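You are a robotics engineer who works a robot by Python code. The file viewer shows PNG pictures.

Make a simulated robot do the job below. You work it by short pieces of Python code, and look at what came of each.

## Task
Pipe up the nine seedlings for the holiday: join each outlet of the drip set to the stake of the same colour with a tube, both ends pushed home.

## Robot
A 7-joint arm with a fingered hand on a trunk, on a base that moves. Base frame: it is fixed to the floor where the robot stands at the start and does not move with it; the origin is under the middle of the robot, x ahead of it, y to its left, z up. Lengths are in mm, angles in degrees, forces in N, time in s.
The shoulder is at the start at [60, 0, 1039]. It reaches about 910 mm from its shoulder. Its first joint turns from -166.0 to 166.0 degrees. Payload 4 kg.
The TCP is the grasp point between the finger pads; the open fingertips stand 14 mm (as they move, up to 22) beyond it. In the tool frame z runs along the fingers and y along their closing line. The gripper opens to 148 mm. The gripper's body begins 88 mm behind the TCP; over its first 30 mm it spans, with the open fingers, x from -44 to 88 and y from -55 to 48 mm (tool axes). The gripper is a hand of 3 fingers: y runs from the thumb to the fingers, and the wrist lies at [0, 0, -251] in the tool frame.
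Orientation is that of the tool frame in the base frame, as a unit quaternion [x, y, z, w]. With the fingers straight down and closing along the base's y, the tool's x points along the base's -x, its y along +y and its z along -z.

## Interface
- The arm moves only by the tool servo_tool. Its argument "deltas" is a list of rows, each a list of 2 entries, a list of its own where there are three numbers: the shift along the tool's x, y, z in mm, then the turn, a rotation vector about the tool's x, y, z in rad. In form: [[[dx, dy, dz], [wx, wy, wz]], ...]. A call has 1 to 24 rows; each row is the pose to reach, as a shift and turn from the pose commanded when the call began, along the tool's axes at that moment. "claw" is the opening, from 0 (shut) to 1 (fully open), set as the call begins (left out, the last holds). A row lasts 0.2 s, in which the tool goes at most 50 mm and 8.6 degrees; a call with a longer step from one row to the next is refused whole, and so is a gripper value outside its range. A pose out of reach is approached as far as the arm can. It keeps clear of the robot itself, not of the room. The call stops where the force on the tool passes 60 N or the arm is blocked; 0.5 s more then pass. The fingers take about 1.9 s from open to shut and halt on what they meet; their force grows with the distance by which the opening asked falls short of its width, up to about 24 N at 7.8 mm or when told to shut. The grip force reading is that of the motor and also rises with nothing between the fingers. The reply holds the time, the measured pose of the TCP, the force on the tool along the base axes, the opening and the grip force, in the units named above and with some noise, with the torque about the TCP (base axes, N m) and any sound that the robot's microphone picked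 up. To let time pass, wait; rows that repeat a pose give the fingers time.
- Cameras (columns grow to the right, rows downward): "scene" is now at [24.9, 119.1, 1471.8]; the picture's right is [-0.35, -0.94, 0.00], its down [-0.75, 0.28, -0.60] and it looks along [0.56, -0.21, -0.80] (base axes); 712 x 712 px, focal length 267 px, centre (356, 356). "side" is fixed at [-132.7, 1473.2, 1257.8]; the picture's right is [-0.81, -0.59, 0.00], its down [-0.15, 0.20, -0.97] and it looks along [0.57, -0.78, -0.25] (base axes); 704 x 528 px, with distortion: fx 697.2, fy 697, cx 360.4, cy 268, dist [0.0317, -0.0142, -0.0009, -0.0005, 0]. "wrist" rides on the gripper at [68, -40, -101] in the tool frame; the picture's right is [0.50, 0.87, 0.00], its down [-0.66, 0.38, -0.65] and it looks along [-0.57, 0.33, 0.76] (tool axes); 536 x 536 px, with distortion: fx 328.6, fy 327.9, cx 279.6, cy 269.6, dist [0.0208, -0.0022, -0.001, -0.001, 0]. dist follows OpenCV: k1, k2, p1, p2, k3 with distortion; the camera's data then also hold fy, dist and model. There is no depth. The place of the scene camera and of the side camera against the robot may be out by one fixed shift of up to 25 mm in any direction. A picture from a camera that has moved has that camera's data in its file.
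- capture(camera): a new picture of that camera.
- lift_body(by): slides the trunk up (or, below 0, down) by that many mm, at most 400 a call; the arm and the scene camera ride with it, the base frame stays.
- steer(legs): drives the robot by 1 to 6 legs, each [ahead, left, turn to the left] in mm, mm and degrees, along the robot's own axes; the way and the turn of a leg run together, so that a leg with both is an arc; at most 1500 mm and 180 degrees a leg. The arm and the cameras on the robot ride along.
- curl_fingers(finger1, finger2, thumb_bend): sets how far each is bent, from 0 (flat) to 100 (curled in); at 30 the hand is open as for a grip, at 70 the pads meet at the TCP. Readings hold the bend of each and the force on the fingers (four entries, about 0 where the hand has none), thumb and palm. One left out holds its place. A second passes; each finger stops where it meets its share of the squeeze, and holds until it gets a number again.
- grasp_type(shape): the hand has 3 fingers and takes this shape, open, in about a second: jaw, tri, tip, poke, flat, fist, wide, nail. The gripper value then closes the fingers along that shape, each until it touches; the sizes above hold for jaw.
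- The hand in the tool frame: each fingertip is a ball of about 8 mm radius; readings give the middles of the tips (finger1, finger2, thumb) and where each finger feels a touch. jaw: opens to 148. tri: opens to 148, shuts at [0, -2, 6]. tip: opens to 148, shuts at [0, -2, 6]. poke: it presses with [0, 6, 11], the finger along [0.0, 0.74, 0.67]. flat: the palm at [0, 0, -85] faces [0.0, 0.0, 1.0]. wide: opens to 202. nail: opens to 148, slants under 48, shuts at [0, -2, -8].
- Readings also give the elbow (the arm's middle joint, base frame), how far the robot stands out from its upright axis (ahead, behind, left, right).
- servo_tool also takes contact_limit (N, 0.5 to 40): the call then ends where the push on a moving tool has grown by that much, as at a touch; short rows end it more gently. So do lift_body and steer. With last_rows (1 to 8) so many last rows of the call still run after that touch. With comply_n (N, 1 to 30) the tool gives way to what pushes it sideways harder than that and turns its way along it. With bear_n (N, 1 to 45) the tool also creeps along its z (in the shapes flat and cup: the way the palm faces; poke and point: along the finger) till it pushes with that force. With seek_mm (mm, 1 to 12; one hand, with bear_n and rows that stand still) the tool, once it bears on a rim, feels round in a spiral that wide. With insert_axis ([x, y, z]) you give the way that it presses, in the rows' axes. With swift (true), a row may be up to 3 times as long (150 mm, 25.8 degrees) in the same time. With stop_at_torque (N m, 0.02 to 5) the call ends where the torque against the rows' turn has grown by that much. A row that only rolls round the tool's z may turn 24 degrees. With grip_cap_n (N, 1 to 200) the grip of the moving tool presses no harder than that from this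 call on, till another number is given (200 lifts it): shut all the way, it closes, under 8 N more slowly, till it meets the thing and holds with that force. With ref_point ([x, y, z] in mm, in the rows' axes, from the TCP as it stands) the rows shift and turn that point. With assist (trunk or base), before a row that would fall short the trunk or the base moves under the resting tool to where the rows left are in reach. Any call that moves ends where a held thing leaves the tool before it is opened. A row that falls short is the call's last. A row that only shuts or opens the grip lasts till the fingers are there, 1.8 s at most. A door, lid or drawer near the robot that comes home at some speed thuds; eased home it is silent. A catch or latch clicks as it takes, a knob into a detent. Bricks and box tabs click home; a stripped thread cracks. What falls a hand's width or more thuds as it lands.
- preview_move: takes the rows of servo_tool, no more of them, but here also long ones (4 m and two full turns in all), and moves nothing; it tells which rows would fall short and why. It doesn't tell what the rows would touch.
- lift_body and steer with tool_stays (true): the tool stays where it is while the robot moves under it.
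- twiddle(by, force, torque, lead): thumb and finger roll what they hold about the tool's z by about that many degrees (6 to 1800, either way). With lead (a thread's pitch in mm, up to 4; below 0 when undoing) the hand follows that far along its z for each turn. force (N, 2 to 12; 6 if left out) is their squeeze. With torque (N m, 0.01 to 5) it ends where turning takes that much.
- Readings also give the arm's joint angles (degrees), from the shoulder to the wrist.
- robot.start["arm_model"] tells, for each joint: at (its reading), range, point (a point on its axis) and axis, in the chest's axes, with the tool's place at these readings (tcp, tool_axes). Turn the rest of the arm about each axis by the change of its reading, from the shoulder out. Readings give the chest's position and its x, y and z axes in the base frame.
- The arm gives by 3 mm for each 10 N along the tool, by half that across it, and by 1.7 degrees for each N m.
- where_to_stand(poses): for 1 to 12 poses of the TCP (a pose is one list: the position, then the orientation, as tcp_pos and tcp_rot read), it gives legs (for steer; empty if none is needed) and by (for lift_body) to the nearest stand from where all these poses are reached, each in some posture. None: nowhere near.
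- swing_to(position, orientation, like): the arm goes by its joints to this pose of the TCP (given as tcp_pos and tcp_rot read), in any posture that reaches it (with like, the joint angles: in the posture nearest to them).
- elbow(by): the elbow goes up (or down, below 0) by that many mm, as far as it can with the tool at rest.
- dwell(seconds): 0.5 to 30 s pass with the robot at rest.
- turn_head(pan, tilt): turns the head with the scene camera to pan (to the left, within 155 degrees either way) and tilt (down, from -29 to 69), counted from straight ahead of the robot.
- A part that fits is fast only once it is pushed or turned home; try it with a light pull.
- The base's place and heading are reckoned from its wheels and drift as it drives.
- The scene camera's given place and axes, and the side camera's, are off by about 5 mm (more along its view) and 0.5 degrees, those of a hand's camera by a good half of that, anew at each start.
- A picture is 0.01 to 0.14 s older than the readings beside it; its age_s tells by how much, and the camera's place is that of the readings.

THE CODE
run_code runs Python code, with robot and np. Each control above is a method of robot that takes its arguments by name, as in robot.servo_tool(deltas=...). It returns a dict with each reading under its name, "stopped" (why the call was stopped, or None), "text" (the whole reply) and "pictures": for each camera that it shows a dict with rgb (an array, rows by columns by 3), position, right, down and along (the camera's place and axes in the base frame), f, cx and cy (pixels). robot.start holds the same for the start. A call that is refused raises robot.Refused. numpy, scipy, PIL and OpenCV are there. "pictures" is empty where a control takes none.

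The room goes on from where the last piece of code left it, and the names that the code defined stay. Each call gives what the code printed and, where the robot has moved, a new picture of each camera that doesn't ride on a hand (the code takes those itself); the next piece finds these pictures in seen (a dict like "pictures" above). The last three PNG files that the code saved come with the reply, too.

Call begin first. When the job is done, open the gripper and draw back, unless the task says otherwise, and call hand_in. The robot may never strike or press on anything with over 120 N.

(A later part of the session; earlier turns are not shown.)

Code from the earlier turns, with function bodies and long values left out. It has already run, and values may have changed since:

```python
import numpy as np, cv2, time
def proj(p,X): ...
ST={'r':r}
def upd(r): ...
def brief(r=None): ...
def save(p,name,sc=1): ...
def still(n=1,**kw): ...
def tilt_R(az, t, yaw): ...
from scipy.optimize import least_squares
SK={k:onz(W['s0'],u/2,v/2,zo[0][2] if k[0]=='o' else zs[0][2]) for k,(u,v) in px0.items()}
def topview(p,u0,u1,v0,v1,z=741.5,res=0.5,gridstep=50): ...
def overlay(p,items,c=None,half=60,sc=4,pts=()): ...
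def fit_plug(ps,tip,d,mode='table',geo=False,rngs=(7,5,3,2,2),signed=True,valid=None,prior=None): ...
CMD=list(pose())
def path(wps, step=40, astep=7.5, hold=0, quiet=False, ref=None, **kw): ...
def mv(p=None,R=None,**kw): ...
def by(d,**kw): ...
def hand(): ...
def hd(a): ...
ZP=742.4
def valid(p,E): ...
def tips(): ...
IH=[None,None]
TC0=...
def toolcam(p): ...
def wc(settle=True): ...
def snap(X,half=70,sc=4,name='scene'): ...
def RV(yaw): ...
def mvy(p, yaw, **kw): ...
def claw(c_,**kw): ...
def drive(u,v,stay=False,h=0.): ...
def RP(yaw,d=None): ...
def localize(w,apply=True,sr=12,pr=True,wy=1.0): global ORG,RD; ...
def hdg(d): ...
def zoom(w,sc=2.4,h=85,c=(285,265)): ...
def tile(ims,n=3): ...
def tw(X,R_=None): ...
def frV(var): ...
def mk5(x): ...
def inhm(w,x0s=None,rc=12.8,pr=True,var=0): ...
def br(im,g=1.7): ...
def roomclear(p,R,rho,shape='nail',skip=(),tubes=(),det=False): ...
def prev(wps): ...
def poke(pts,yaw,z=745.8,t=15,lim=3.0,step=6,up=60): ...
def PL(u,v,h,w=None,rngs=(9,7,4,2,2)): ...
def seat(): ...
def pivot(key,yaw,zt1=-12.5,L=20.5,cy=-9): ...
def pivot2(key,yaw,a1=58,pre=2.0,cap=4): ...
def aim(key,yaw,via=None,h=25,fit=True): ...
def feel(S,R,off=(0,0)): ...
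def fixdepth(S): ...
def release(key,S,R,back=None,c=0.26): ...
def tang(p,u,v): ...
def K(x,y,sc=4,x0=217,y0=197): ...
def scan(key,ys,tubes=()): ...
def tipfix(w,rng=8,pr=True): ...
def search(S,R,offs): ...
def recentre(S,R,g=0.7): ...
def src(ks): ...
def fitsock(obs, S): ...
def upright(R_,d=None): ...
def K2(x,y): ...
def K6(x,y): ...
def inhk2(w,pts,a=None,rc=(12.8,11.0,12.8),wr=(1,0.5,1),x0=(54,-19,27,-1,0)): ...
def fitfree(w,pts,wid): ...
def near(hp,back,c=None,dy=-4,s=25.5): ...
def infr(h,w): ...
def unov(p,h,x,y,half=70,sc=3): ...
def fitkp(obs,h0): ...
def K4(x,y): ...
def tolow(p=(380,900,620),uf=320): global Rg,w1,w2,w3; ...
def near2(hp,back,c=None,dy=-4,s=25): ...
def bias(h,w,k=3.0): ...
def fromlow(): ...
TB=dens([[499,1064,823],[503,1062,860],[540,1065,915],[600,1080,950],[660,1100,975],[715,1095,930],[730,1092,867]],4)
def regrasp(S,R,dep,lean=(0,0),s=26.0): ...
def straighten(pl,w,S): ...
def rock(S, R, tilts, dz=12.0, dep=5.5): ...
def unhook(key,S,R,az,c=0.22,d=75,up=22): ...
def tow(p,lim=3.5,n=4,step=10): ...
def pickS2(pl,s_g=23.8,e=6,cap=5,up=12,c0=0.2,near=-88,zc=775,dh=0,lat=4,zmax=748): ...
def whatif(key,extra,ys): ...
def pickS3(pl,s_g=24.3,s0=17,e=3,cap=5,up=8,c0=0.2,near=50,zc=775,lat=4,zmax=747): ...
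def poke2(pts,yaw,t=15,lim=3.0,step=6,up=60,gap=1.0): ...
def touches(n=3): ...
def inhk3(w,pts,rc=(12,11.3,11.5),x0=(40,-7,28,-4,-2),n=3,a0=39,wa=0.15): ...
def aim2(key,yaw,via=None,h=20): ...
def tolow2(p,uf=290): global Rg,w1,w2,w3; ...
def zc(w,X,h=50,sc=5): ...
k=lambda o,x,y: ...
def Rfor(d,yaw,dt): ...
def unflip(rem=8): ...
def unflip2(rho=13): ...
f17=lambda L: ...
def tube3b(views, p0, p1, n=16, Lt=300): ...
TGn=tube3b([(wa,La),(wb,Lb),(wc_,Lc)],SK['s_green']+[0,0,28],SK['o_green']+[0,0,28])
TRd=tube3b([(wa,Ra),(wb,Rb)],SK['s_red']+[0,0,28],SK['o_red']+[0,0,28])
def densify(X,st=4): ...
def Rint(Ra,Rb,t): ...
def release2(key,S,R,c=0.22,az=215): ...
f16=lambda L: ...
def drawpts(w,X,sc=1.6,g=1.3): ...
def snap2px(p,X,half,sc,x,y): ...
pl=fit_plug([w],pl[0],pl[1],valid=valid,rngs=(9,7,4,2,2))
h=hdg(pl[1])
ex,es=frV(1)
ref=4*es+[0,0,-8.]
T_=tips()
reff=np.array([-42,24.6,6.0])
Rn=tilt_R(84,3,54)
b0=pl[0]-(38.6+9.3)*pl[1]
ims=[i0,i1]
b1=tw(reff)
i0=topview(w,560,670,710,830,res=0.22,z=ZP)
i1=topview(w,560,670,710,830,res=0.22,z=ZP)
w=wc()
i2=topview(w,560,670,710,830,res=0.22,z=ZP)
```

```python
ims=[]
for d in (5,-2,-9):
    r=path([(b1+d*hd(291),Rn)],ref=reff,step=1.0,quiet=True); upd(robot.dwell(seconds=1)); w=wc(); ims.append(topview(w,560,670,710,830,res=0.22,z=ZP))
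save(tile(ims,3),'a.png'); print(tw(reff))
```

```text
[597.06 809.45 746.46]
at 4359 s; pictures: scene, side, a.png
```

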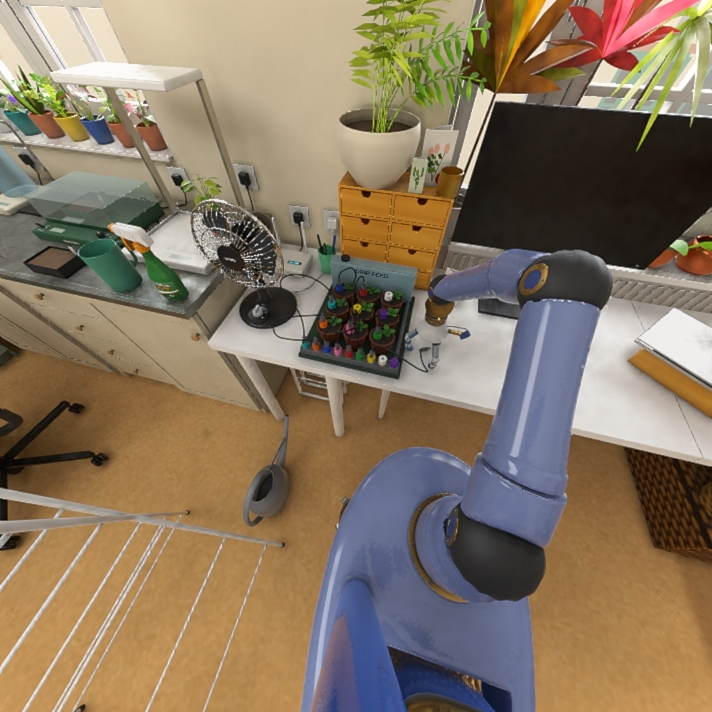

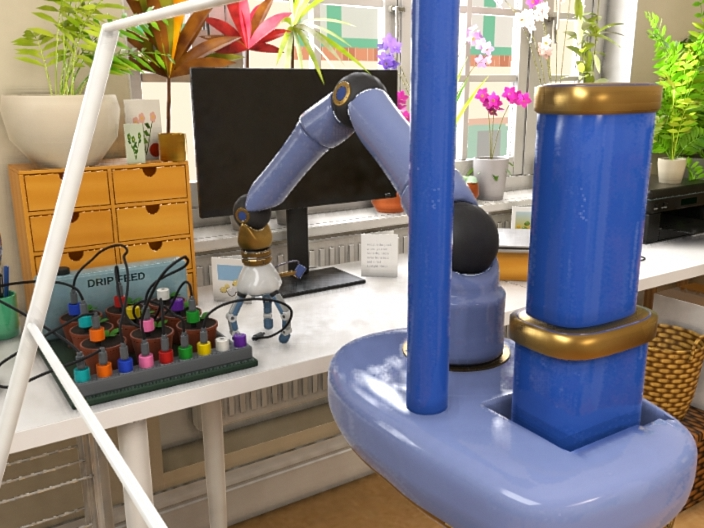

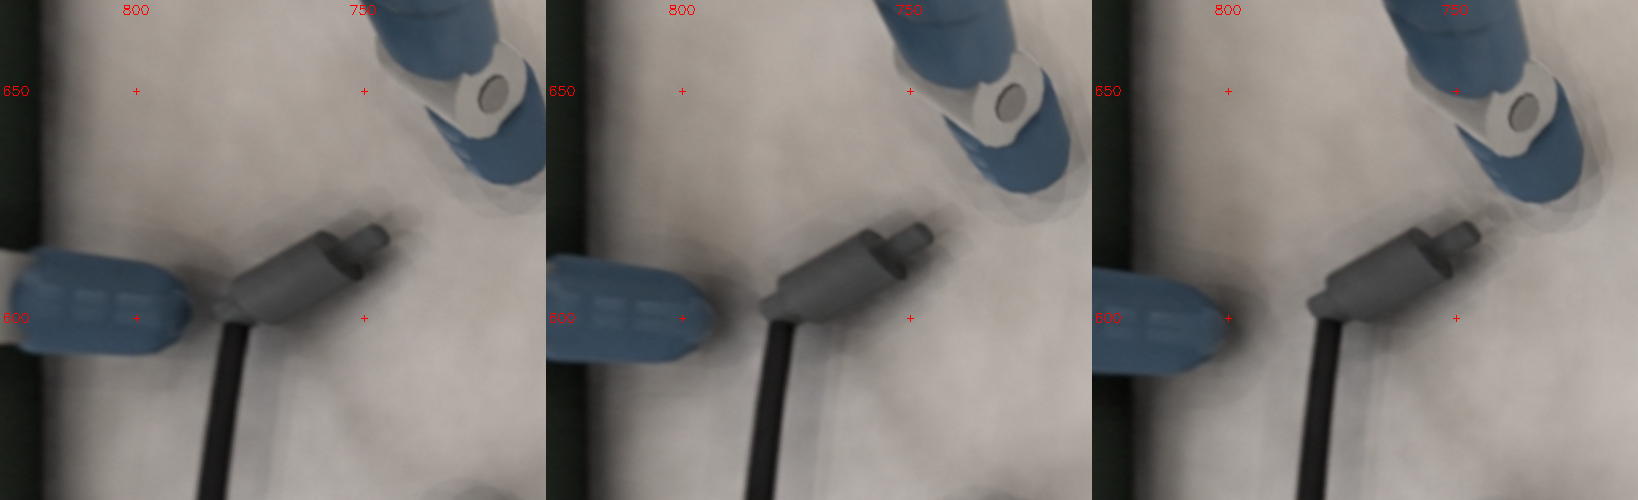

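```python
by([0,0,30],step=8,quiet=True); by([20,-35,130],step=20,quiet=True)
mvy([635,735,920],-225,quiet=True)
mvy([612,762,800],-225,quiet=True,claw=0.3); w=wc()
pl=fit_plug([w],np.array([618,745,ZP]),hd(295),valid=valid,rngs=(9,7,4,2,2)); print(pl[0],hdg(pl[1]),pl[3])
save(tile([overlay(w,[pl[:2]],half=100,sc=3),topview(w,540,670,705,835,res=0.22,z=ZP)],2),'a.png'); brief()
h=hdg(pl[1])
for e in (0,3,6):
  for dh in (10,20):
    R_=tilt_R(h+dh+180,e,h+dh+180); g=pl[0]-24.8*pl[1]; g[2]=747+19*np.sin(np.radians(e))
    print(e,dh,roomclear(g-R_@np.array([0,-6.5,-8]),R_,23.5))
```

```text
[620.8  747.62 742.4 ] -60.527928912837616 (0.02, [105])
t 4372.8 pos [611.79 763.48 796.69] F [-1.08 -0.04 -0.4 ] w 46.0 gf 0.1 q [-26, 48, -25, 88, 24, 50, 128] stop None 
0 10 (2.0, 'slab', 0)
0 20 (2.0, 'slab', 0)
3 10 (1.9, 'slab', 13)
3 20 (1.9, 'slab', 13)
6 10 (1.9, 'slab', 13)
6 20 (1.9, 'slab', 13)
at 4373 s; pictures: scene, side, a.png
```

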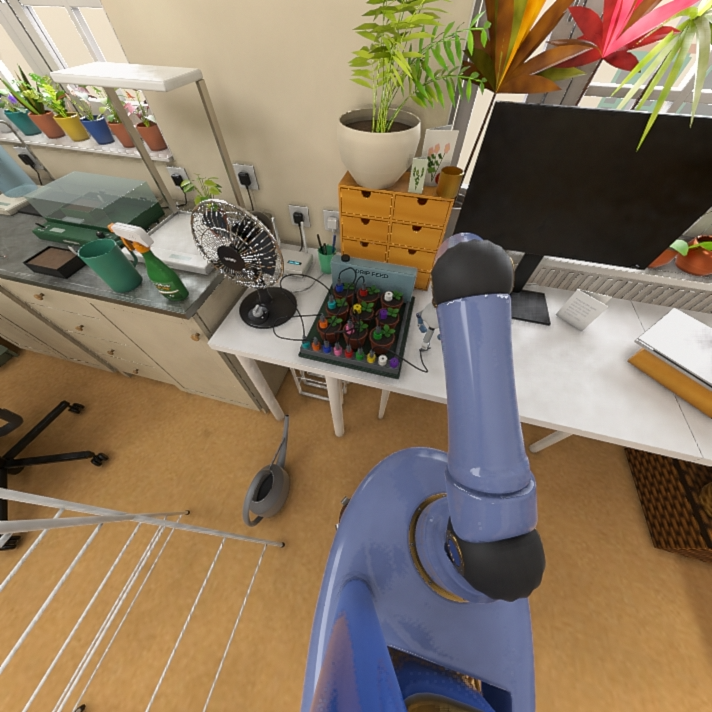

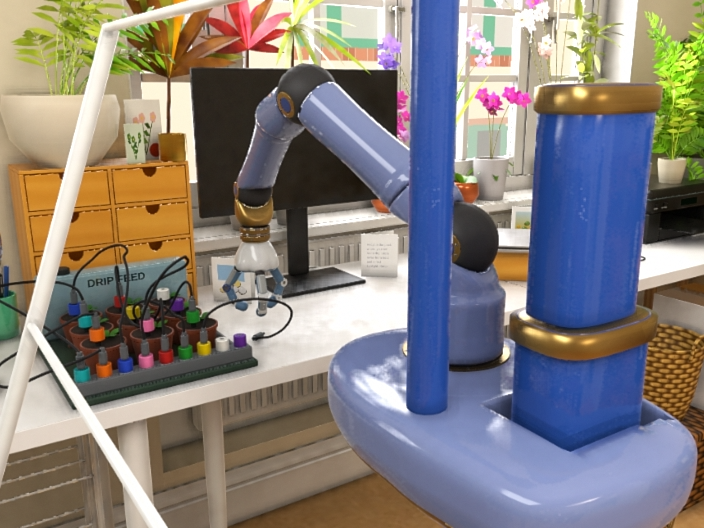

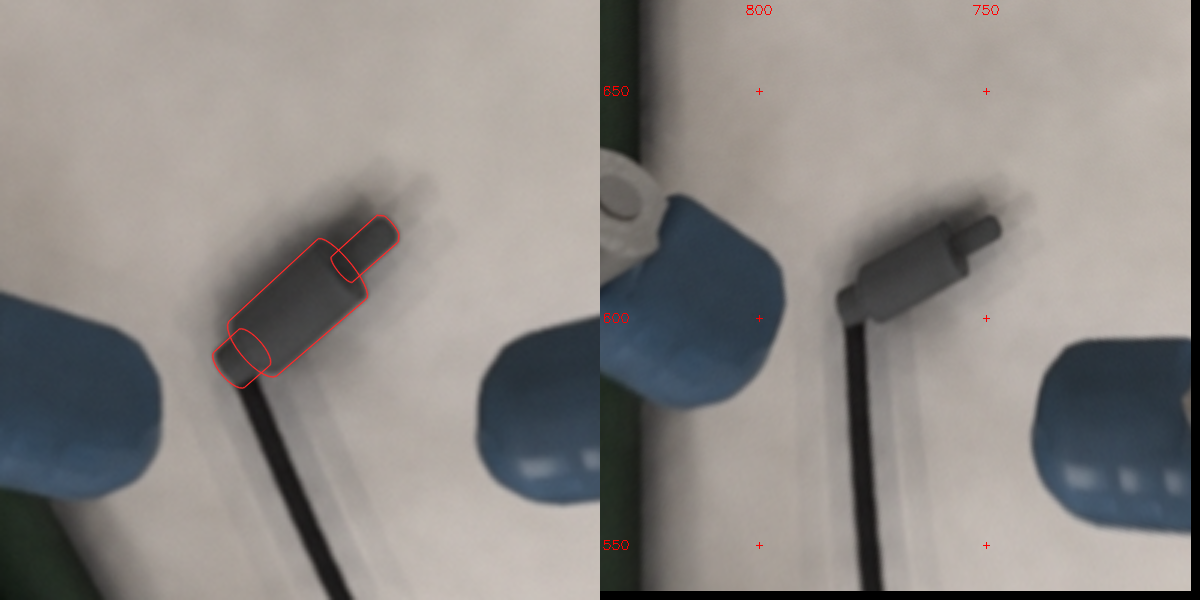

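```python
ok=pickS2(pl,s_g=25.3,c0=0.24,near=-220,lat=7,dh=22,e=5,up=8); print(ok)
brief()
```

```text
refit [-0.47  0.31  0.  ] -60.6 (0.24, [108])
t 4380.3 pos [603.8  764.96 736.19] F [0.47 0.43 1.8 ] w 34.9 gf 0.1 q [-28, 52, -24, 93, 24, 37, 123] stop stopped in row 16: the force on the tool changed by as much as was asked; the commanded pose now lies on the row's line, as far along as the tool got 
z1 744.1178050870575
  tips [[21.9, 12.3, -7.4], [-21.9, 13.0, -7.3], [-0.3, -26.2, -8.7]] ff [0.1, 1.0, 0.0, 0.0, 0.0, 0.0] gf 0.1 touch [None, [-22.3, 9.5, 0.0], None] F [0.47 0.43 1.8 ]
  tips [[11.6, 7.3, -9.6], [-6.2, 5.8, -7.9], [0.3, -18.0, -9.1]] ff [1.3, 3.6, 0.0, 0.1, 4.7, 0.0] gf 4.8 touch [[12.0, 0.9, -6.9], [-6.3, 0.0, -7.8], [0.0, -13.1, -7.9]] F [0.59 0.15 0.6 ]
True
t 4384.4 pos [605.92 764.37 741.39] F [0.59 0.15 0.6 ] w 14.8 gf 4.8 q [-28, 51, -24, 93, 24, 38, 123] stop None
at 4384 s; pictures: scene, side, p.png
```

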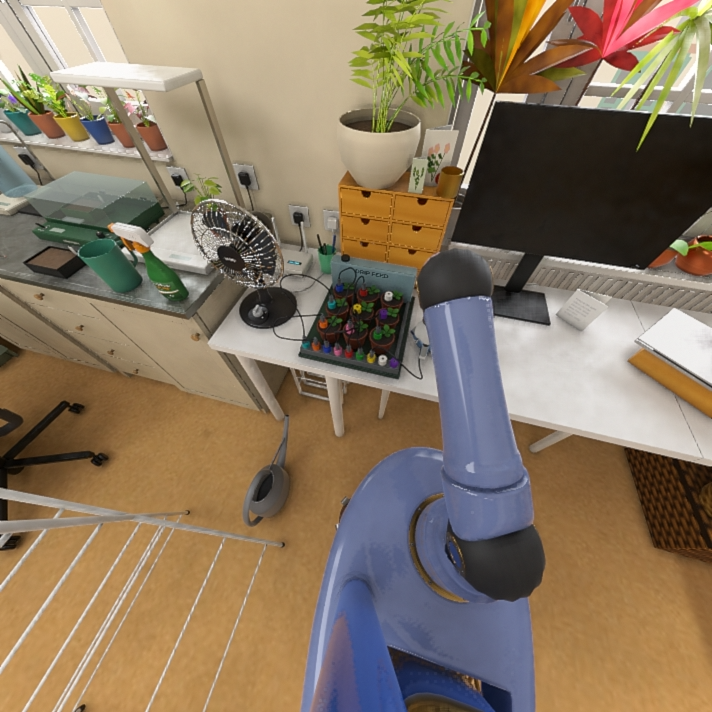

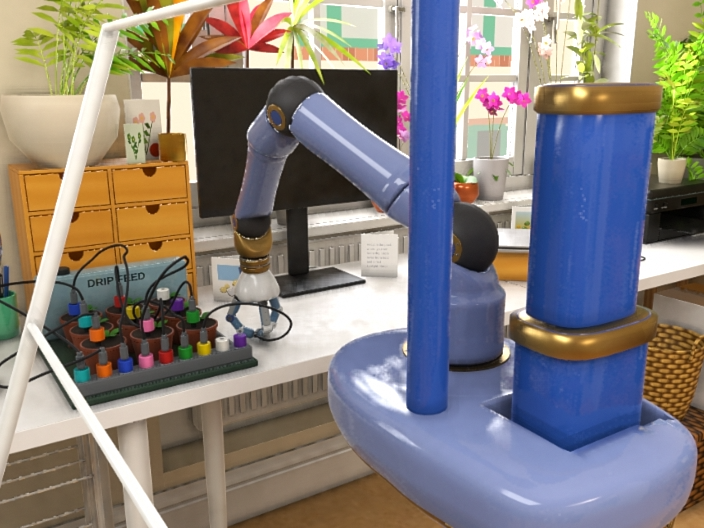

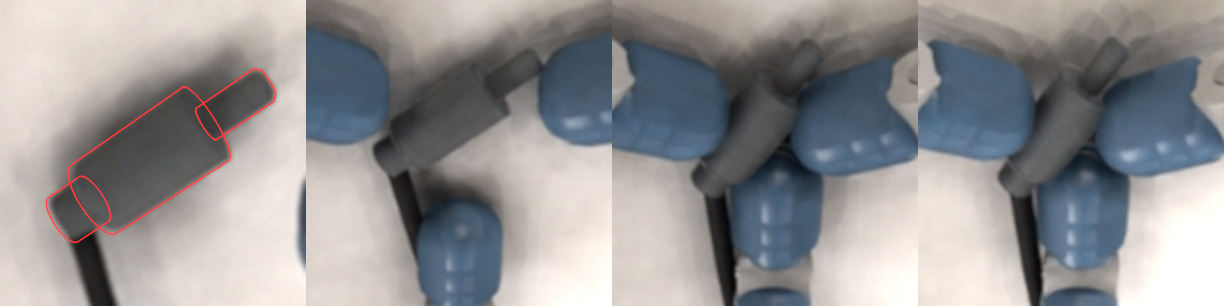

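```python
z0=seat(); h1=ST['r']
r=mvy([612,755,765],-185,step=8,astep=4,quiet=True); hand(); w=wc()
save(tile([br(z0,1.4),br(zoom(w,1.8),1.4)],2),'a.png'); save(br(zoom(w,4,75,(285,245)),1.5),'b.png')
```

```text
tips [[8.7, 7.8, -10.0], [-3.4, 5.2, -9.6], [-0.2, -17.1, -8.1]] ff [8.2, 11.4, 0.0, 0.1, 12.9, 0.1] gf 12.1 touch [[4.7, 2.6, -6.2], [-2.2, 2.9, -8.3], [0.4, -12.1, -7.5]] F [ 0.34 -0.51  0.  ]
  tips [[8.7, 7.8, -10.0], [-3.4, 5.2, -9.6], [-0.2, -17.1, -8.1]] ff [0.0, 12.9, 0.0, 0.1, 12.6, 0.0] gf 12.4 touch [None, [-2.3, 2.6, -7.3], [0.6, -12.2, -7.4]] F [ 0.83 -0.39  0.5 ]
at 4390 s; pictures: scene, side, a.png, b.png
```

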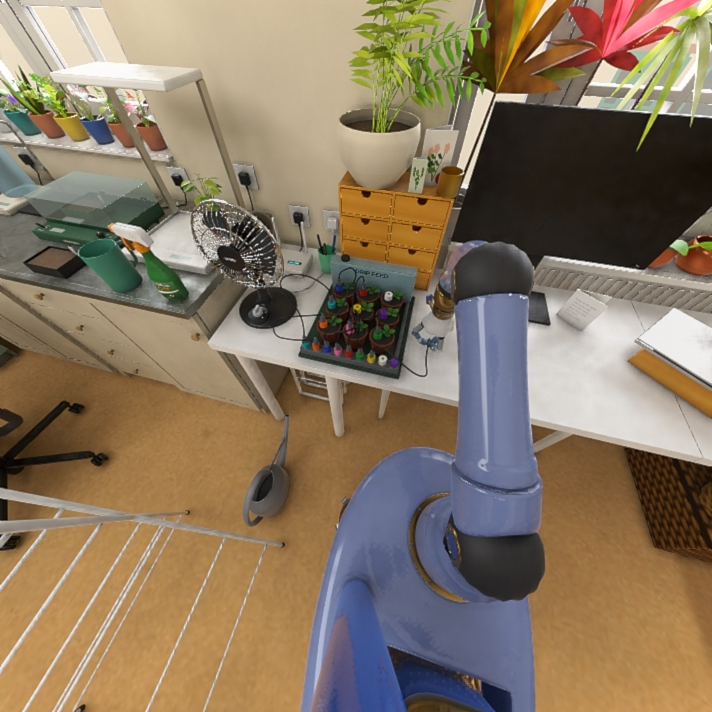

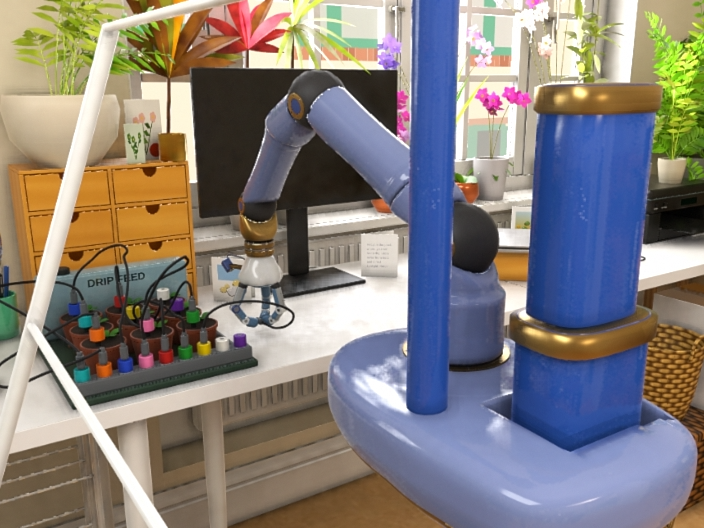

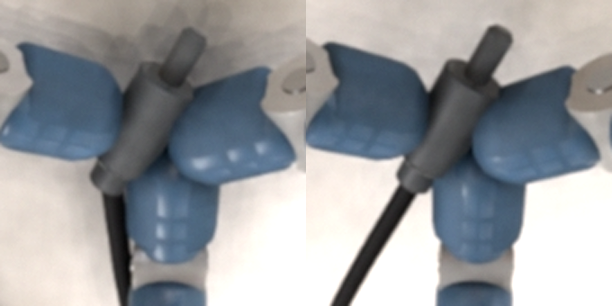

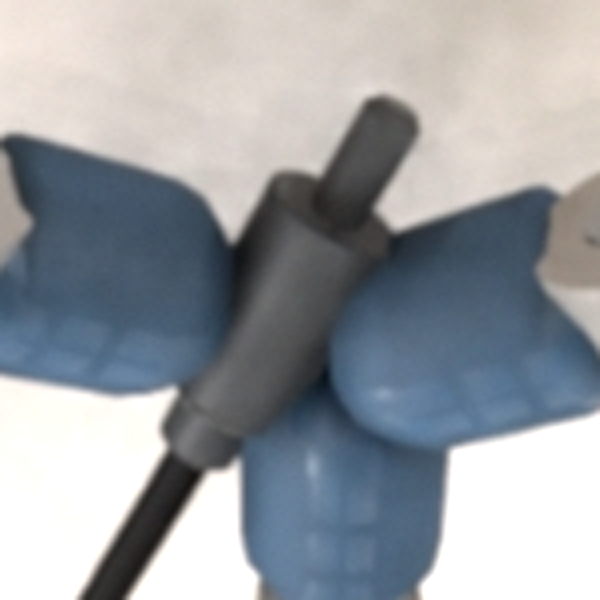

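```python
still(3); hand(); still(5,claw=0,grip_cap_n=13); hand(); w=wc(); im=inhm(w,x0s=[(0,0,24,-5,0)]); save(im,'a.png')
for key in ['s_purple','s_white']:
    print(key,[(y,)+roomclear(SK[key]-RV(y)@np.array([-20.5,-10,-14.5]),RV(y),(9,9,16),skip=(key,),tubes=[densify(TGn),densify(TRd),TB])[:2] for y in [-210,-195,-180,-165,-150,-130,-110,-85,-40,-20,0,20]])
```

```text
tips [[9.2, 6.3, -10.7], [-3.4, 5.6, -8.2], [-0.2, -17.1, -8.1]] ff [0.0, 13.4, 0.0, 0.0, 12.4, 0.0] gf 11.8 touch [None, [-1.6, 3.3, -7.8], [0.1, -12.2, -7.2]] F [-1.33  0.28  0.1 ]
  tips [[8.4, 6.1, -9.7], [-3.4, 5.6, -8.2], [-0.2, -17.1, -8.1]] ff [0.0, 15.6, 0.0, 0.0, 13.8, 0.0] gf 13.3 touch [None, [-0.9, 3.0, -7.2], [-0.4, -12.3, -6.8]] F [ 0.09 -0.94 -0.2 ]
inhand tip [22.09 -3.18  8.36] d [0.89 0.07 0.44] x [26.25  4.62 26.97 -4.95  5.49] err 123.0 r [14.7 11.5 12.9] s [19.6 29.5 28.2] []
s_purple [(-210, 17.2, 'pots_purple'), (-195, 17.2, 'pots_purple'), (-180, 17.2, 'pots_purple'), (-165, 9.7, 's_white'), (-150, 1.7, 'tube0'), (-130, -11.0, 'tube0'), (-110, -9.9, 'tube0'), (-85, -4.9, 'tube0'), (-40, -1.9, 'tube0'), (-20, 8.9, 'tube0'), (0, 3.0, 'tube0'), (20, -11.7, 'tube0')]
s_white [(-210, 12.5, 'tank'), (-195, -0.9, 'tank'), (-180, -12.5, 'tank'), (-165, -19.7, 'tank'), (-150, -21.8, 'tank'), (-130, -16.7, 'tank'), (-110, -3.2, 'tank'), (-85, 12.3, 'tube1'), (-40, 11.0, 'tank'), (-20, 17.2, 'pots_white'), (0, 17.2, 'pots_white'), (20, 7.0, 's_purple')]
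at 4393 s; pictures: scene, side, a.png
```

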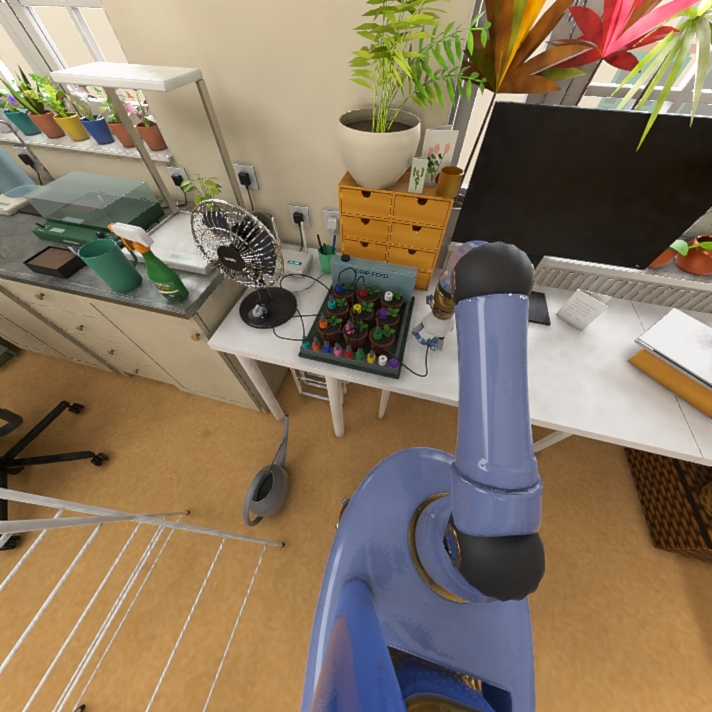

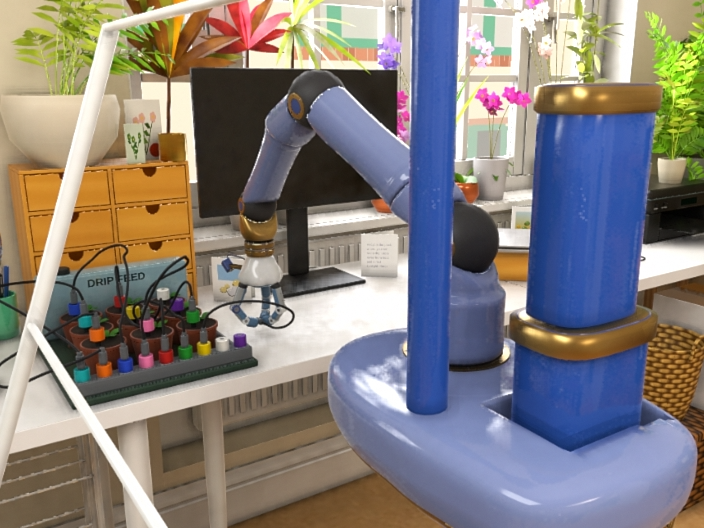

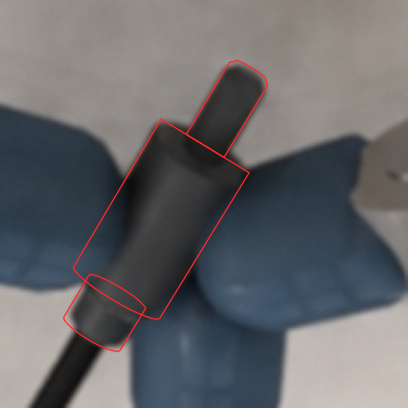

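```python
IH[:]=mk5(np.array([33,-7,30.5,-3.2,1.0]))
scan('s_yellow',[55,70,80,90,100,110,120,130,140,150],tubes=[TB]); scan('s_yellow',[55,70,80,90,100,110,120,130,140,150],tubes=[densify(TGn),densify(TRd)])
ims=[]
mvy([625,765,830],-185,step=12,quiet=True); mvy([650,800,900],-188,step=12,quiet=True); ims.append(snap([560,830,820],82,4,'side'))
drive(90,740,stay=True)
mvy([662,860,905],-190,step=10,quiet=True); mvy([664,905,900],-190,step=8,quiet=True); ims.append(snap([560,860,820],82,4,'side')); hand(); brief()
w=wc(); save(tile(ims,2),'a.png'); save(br(w['rgb'],1.3),'b.png',1.4); localize(w)
```

```text
[(55, 11.1, 'plugs_green', 45, 11.1), (70, 15.6, 's_purple', 52, 13.5), (80, 19.4, 's_purple', 52, 14.0), (90, 14.1, 's_purple', 10, 12.2), (100, 6.0, 's_purple', 9, 1.1), (110, -8.0, 's_white', 52, -8.0), (120, -7.9, 's_white', 52, -8.1), (130, 3.3, 'plugs_red', 36, -0.7), (140, 3.6, 'plugs_red', 37, 3.1), (150, 1.9, 'plugs_red', 51, 1.9)]
[(55, -7.5, 'tube0', 45, -7.5), (70, -6.3, 'tube0', 14, -5.8), (80, -7.6, 'tube0', 14, -6.1), (90, -8.5, 'tube0', 14, -5.2), (100, -8.2, 'tube0', 14, -2.9), (110, -8.6, 'tube0', 14, -8.0), (120, -7.9, 's_white', 52, -8.1), (130, -8.1, 'tube1', 27, -7.0), (140, -9.4, 'tube1', 27, -9.6), (150, -8.1, 'tube1', 38, -8.1)]
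base (array([ 92.81, 739.66]), 0.13225131322016992) None
  tips [[8.4, 6.1, -9.7], [-3.4, 5.6, -8.2], [-0.2, -17.1, -8.1]] ff [0.0, 17.7, 0.0, 0.0, 14.1, 0.0] gf 13.1 touch [None, [-0.9, 2.7, -6.9], [0.2, -11.9, -7.7]] F [-0.18 -0.08  0.1 ]
t 4402.7 pos [663.4  905.08 898.59] F [-0.18 -0.08  0.1 ] w 8.8 gf 13.1 q [-30, 39, -18, 80, 13, 63, 110] stop None 
loc n 1 shift [ 0.5  -0.61 -0.   -0.  ] res 0.0
at 4404 s; pictures: scene, side, a.png, b.png
```

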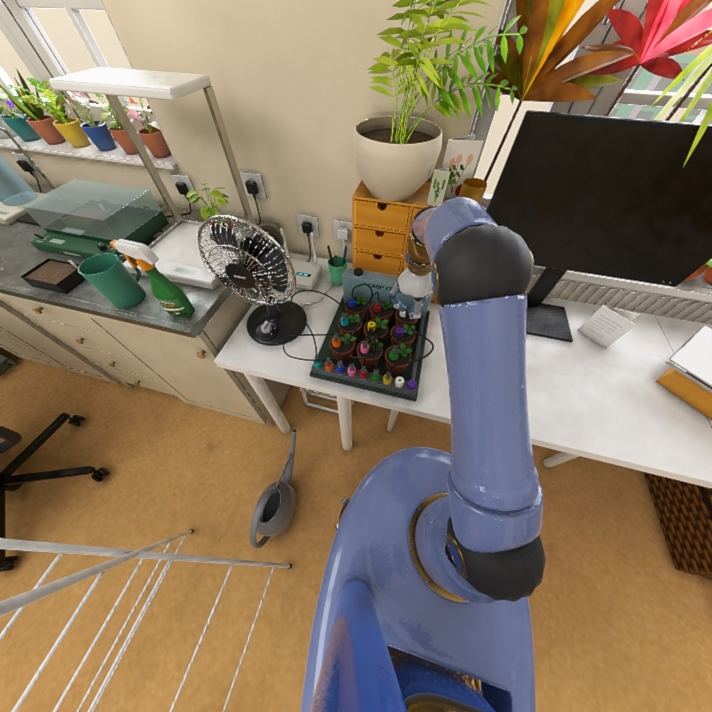

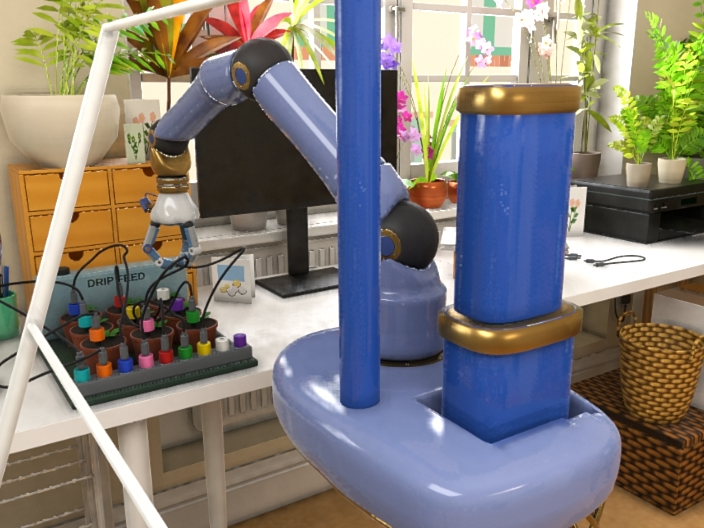

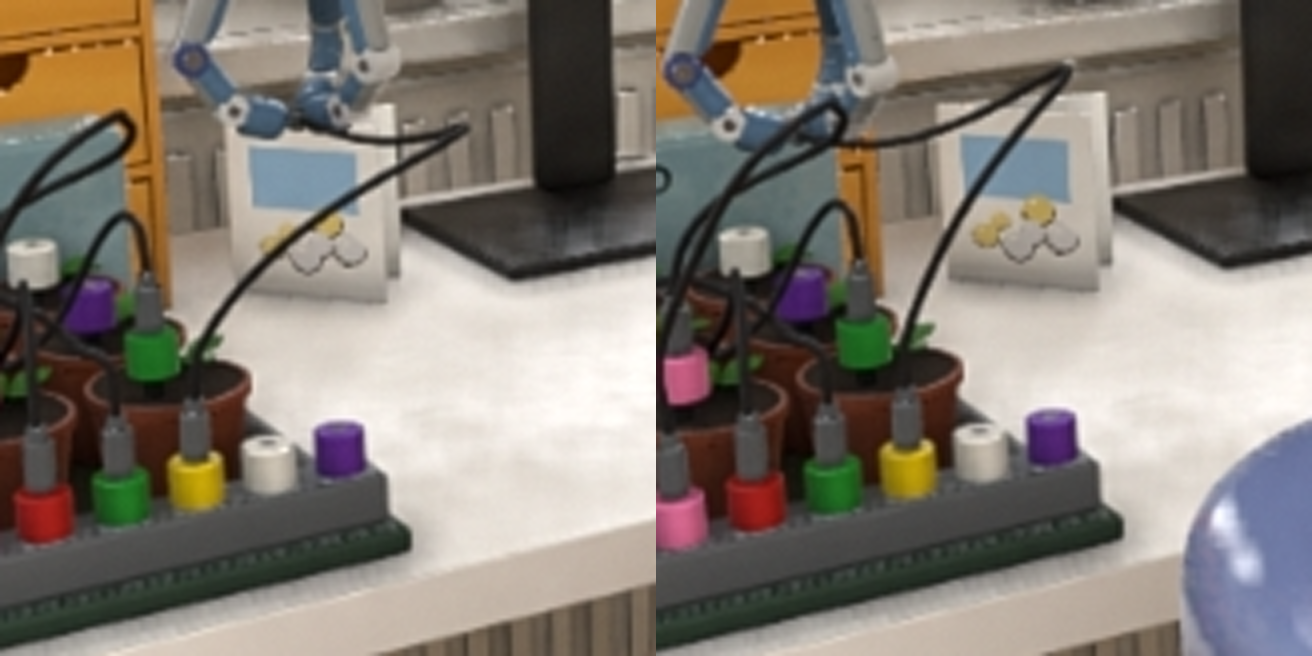

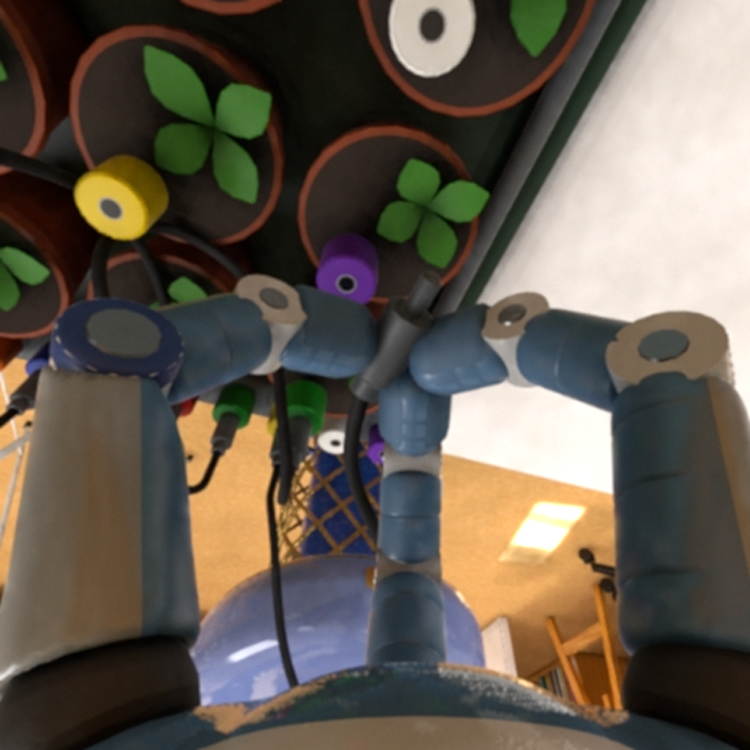

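```python
ok=pivot('s_purple',-190,zt1=-16.0,L=20.5,cy=-10); print(ok)
w=wc(); save(br(zoom(w,4,75,(285,245)),1.8),'b.png')
```

```text
loc n 3 shift [-1.75  0.22 -0.84  0.03] res 1.08
loc n 2 shift [0.39 0.29 0.36 0.24] res 0.07
pivot F [4.1, 5.6, 5.3, 5.8, 1.8, 3.2, 5.3]
  tips [[10.2, 5.2, -8.9], [-2.7, 8.3, -8.5], [0.0, -15.8, -8.2]] ff [0.1, 9.0, 0.1, 0.0, 7.0, 0.0] gf 3.2 touch [None, [-2.0, 2.7, -8.3], [0.2, -11.2, -4.4]] F [ 3.46 -2.41  5.3 ]
  tips [[9.8, 4.4, -9.5], [-3.0, 8.2, -7.6], [-0.4, -16.1, -6.9]] ff [6.3, 10.4, 0.1, 0.1, 10.0, 0.0] gf 7.9 touch [[5.2, 0.9, -5.5], [-1.0, 3.6, -6.5], [-0.4, -10.4, -3.5]] F [ 0.71 -0.12 -0.8 ]
inhand tip [-0.63 26.6  28.3 ] d [0.04 0.61 0.79] x [52.27 86.53 45.33  2.24  1.55] err 30.9 r [13.2  7.4 12.5] s [43.1 39.7 53.9] []
True
at 4422 s; pictures: scene, side, p.png, b.png
```

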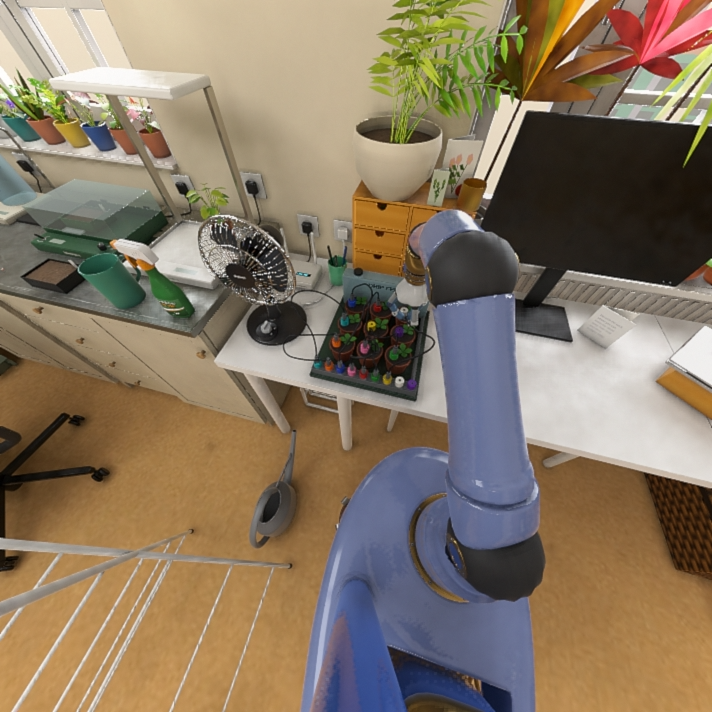

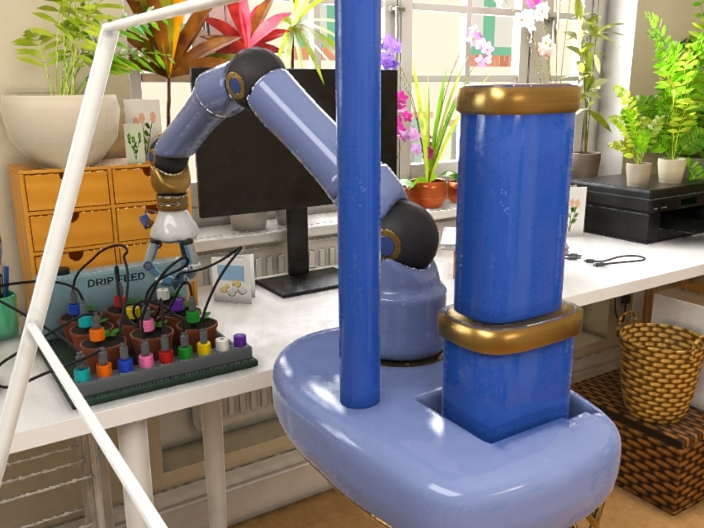

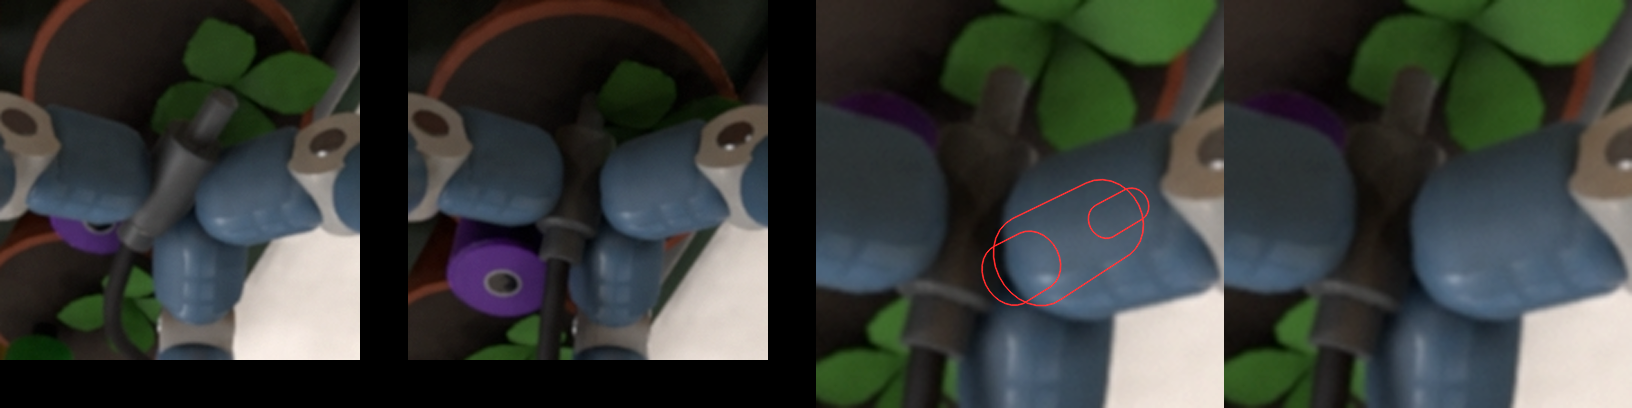

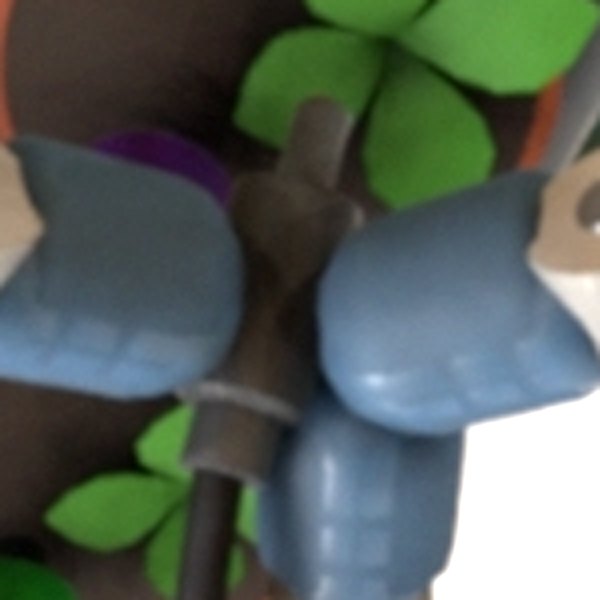

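```python
im=inhk3(w,[(0.5,K4(323,110)),(32.3,K4(243,405)),(38.6,K4(222,468))],rc=(12.3,11.8,12.3),x0=(48,-10,28,-4,-1),a0=48,wa=0.1); save(br(im,1.8),'a.png')
scan('s_yellow',[40,55,70,80,90,100,110,120,130,140,150,170,190,210],tubes=[TB])
S=SK['s_yellow']
for y in (-270,-260,-250,-240,-230,-220):
    R_=RP(y); print(y); prev([(CMD[0]+[0,0,70],CMD[1]),(S+[0,-30,100]-RV(y)@IH[0],RV(y)),(S+[0,0,40]-R_@IH[0],R_),(S-[0,0,12]-R_@IH[0],R_)])
```

```text
inhand tip [13.83 -6.19 17.66] d [ 0.57 -0.05  0.82] x [55.25 -4.65 29.64 -5.05  3.17] res [ 0.3 -0.  -0.3  0.   0.6  0.2  1.8  0.7 -0.5  0.8 -0.9  0.7  0.7] s [25.1 31.  27.8] r [15.4 13.  11.4] dist 134.8
[(40, 8.3, 'plugs_pink', 8, 2.8), (55, 23.8, 'plugs_pink', 8, 17.6), (70, 32.0, 'pots_yellow', 4, 23.6), (80, 31.6, 'plugs_red', 34, 25.0), (90, 22.7, 'plugs_red', 34, 18.7), (100, 15.8, 'plugs_red', 34, 10.3), (110, 11.3, 's_purple', 8, 5.4), (120, 10.6, 's_purple', 8, 3.4), (130, 13.5, 's_purple', 8, 5.9), (140, 18.4, 'tank', 52, 13.1), (150, 12.6, 'tank', 52, 12.6), (170, 11.8, 'tank', 52, 11.8), (190, 3.2, 'plugs_red', 10, 0.7), (210, -11.3, 'tube0', 52, -11.3)]
-270
every row is in reach
fingertips at the last pose, as now bent (base frame): [[943.0, 658.0, 851.0], [945.0, 670.0, 857.0], [966.0, 659.0, 854.0]]
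-260
every row is in reach
fingertips at the last pose, as now bent (base frame): [[944.0, 656.0, 851.0], [944.0, 668.0, 857.0], [967.0, 661.0, 854.0]]
-250
every row is in reach
fingertips at the last pose, as now bent (base frame): [[946.0, 654.0, 851.0], [944.0, 666.0, 857.0], [968.0, 663.0, 854.0]]
-240
every row is in reach
fingertips at the last pose, as now bent (base frame): [[948.0, 652.0, 851.0], [944.0, 664.0, 857.0], [968.0, 665.0, 854.0]]
-230
every row is in reach
fingertips at the last pose, as now bent (base frame): [[951.0, 651.0, 851.0], [945.0, 662.0, 857.0], [968.0, 667.0, 854.0]]
-220
every row is in reach
fingertips at the last pose, as now bent (base frame): [[954.0, 650.0, 851.0], [946.0, 660.0, 857.0], [968.0, 669.0, 854.0]]
at 4424 s; pictures: scene, side, a.png
```

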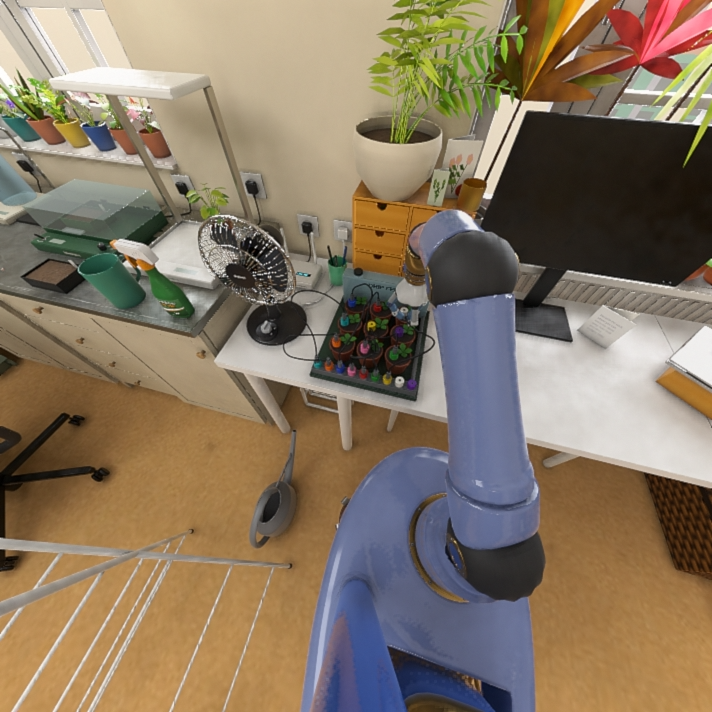

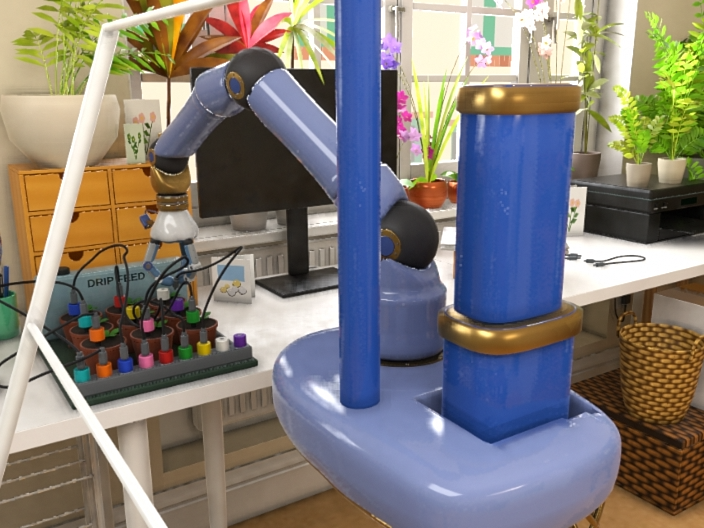

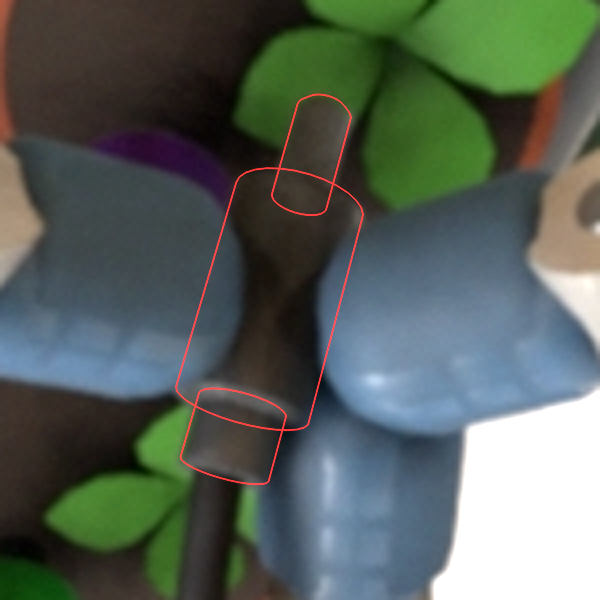

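```python
def inhk4(w,pts,rc=(12.8,11.5,12.2),x0=(40,-7,28,-4,-2),n=3,a0=39,wa=0.1,wr=1.5,wt=0.9):
    A=[];B=[]
    for i in range(n):
        r=upd(robot.dwell(seconds=0.5)); A.append(tips()); B.append(np.array([t if t is not None else [np.nan]*3 for t in r['touch']],float))
    T=np.mean(A,0); P=np.nanmean(B,0); q=toolcam(w)
    def parts(t_,d_):
        X=T-t_; perp=X-np.outer(X@d_,d_); n_=np.cross(d_,[0,1,0]); n_/=np.linalg.norm(n_)
        return np.linalg.norm(perp,axis=1),np.nan_to_num((P-(T-0.48*perp))@n_)
    def f(x):
        t_,d_=mk5(x); r_,e_=parts(t_,d_)
        return np.r_[np.concatenate([proj(q,t_-s_*d_)-np.array(uv) for s_,uv in pts]),wr*(r_-rc),wt*e_,wa*(x[0]-a0)]
    so=least_squares(f,np.array(x0,float)); x=so.x; IH[:]=mk5(x); ST['ih']=x
    print('inhand tip',IH[0],'d',IH[1],'x',x,'res',so.fun.round(1),'s',(-(T-IH[0])@IH[1]).round(1),'r',parts(*IH)[0].round(1),'dist',np.linalg.norm(IH[0]-TC0['position']).round(1))
    return overlay(q,[IH],c=(285,245),half=75,sc=4)
ims=[]
mvy([664,905,960],-195,step=10,quiet=True)
mvy([665,940,985],-262,step=10,astep=4,quiet=True); ims.append(snap([580,900,880],82,4,'side')); hand(); brief()
R=RP(-262); r=mv(S+[4,-25,85],R,ref=IH[0],step=10,astep=3); ims.append(snap([580,900,880],82,4,'side')); hand()
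w=wc(); save(tile(ims,2),'a.png'); save(br(w['rgb'],1.4),'b.png',1.4); save(br(zoom(w,4,75,(285,245)),1.8),'c.png')
```

```text
tips [[10.4, 4.0, -10.0], [-3.0, 8.2, -7.6], [-0.4, -16.1, -6.9]] ff [5.7, 10.8, 0.0, 0.1, 9.6, 0.0] gf 8.3 touch [[4.8, 1.8, -5.0], [-1.1, 3.1, -5.7], [-0.9, -11.4, -3.6]] F [-0.   -0.98 -0.2 ]
t 4430.1 pos [663.51 938.83 984.97] F [-0.   -0.98 -0.2 ] w 7.5 gf 8.3 q [-49, 45, -52, 68, 35, 82, 173] stop None 
t 4432.8 pos [643.2  979.5  945.47] F [ 0.02 -0.54 -0.9 ] w 7.5 gf 8.4 q [-34, 42, -37, 82, 59, 80, 155] stop None 
  tips [[8.2, 3.7, -10.5], [-3.0, 8.2, -7.6], [-0.4, -16.1, -6.9]] ff [6.0, 10.8, 0.0, 0.0, 9.3, 0.0] gf 8.4 touch [[5.5, 1.8, -5.3], [-0.8, 2.9, -5.1], [0.5, -10.5, -4.8]] F [ 0.02 -0.54 -0.9 ]
at 4433 s; pictures: scene, side, a.png, b.png, c.png
```

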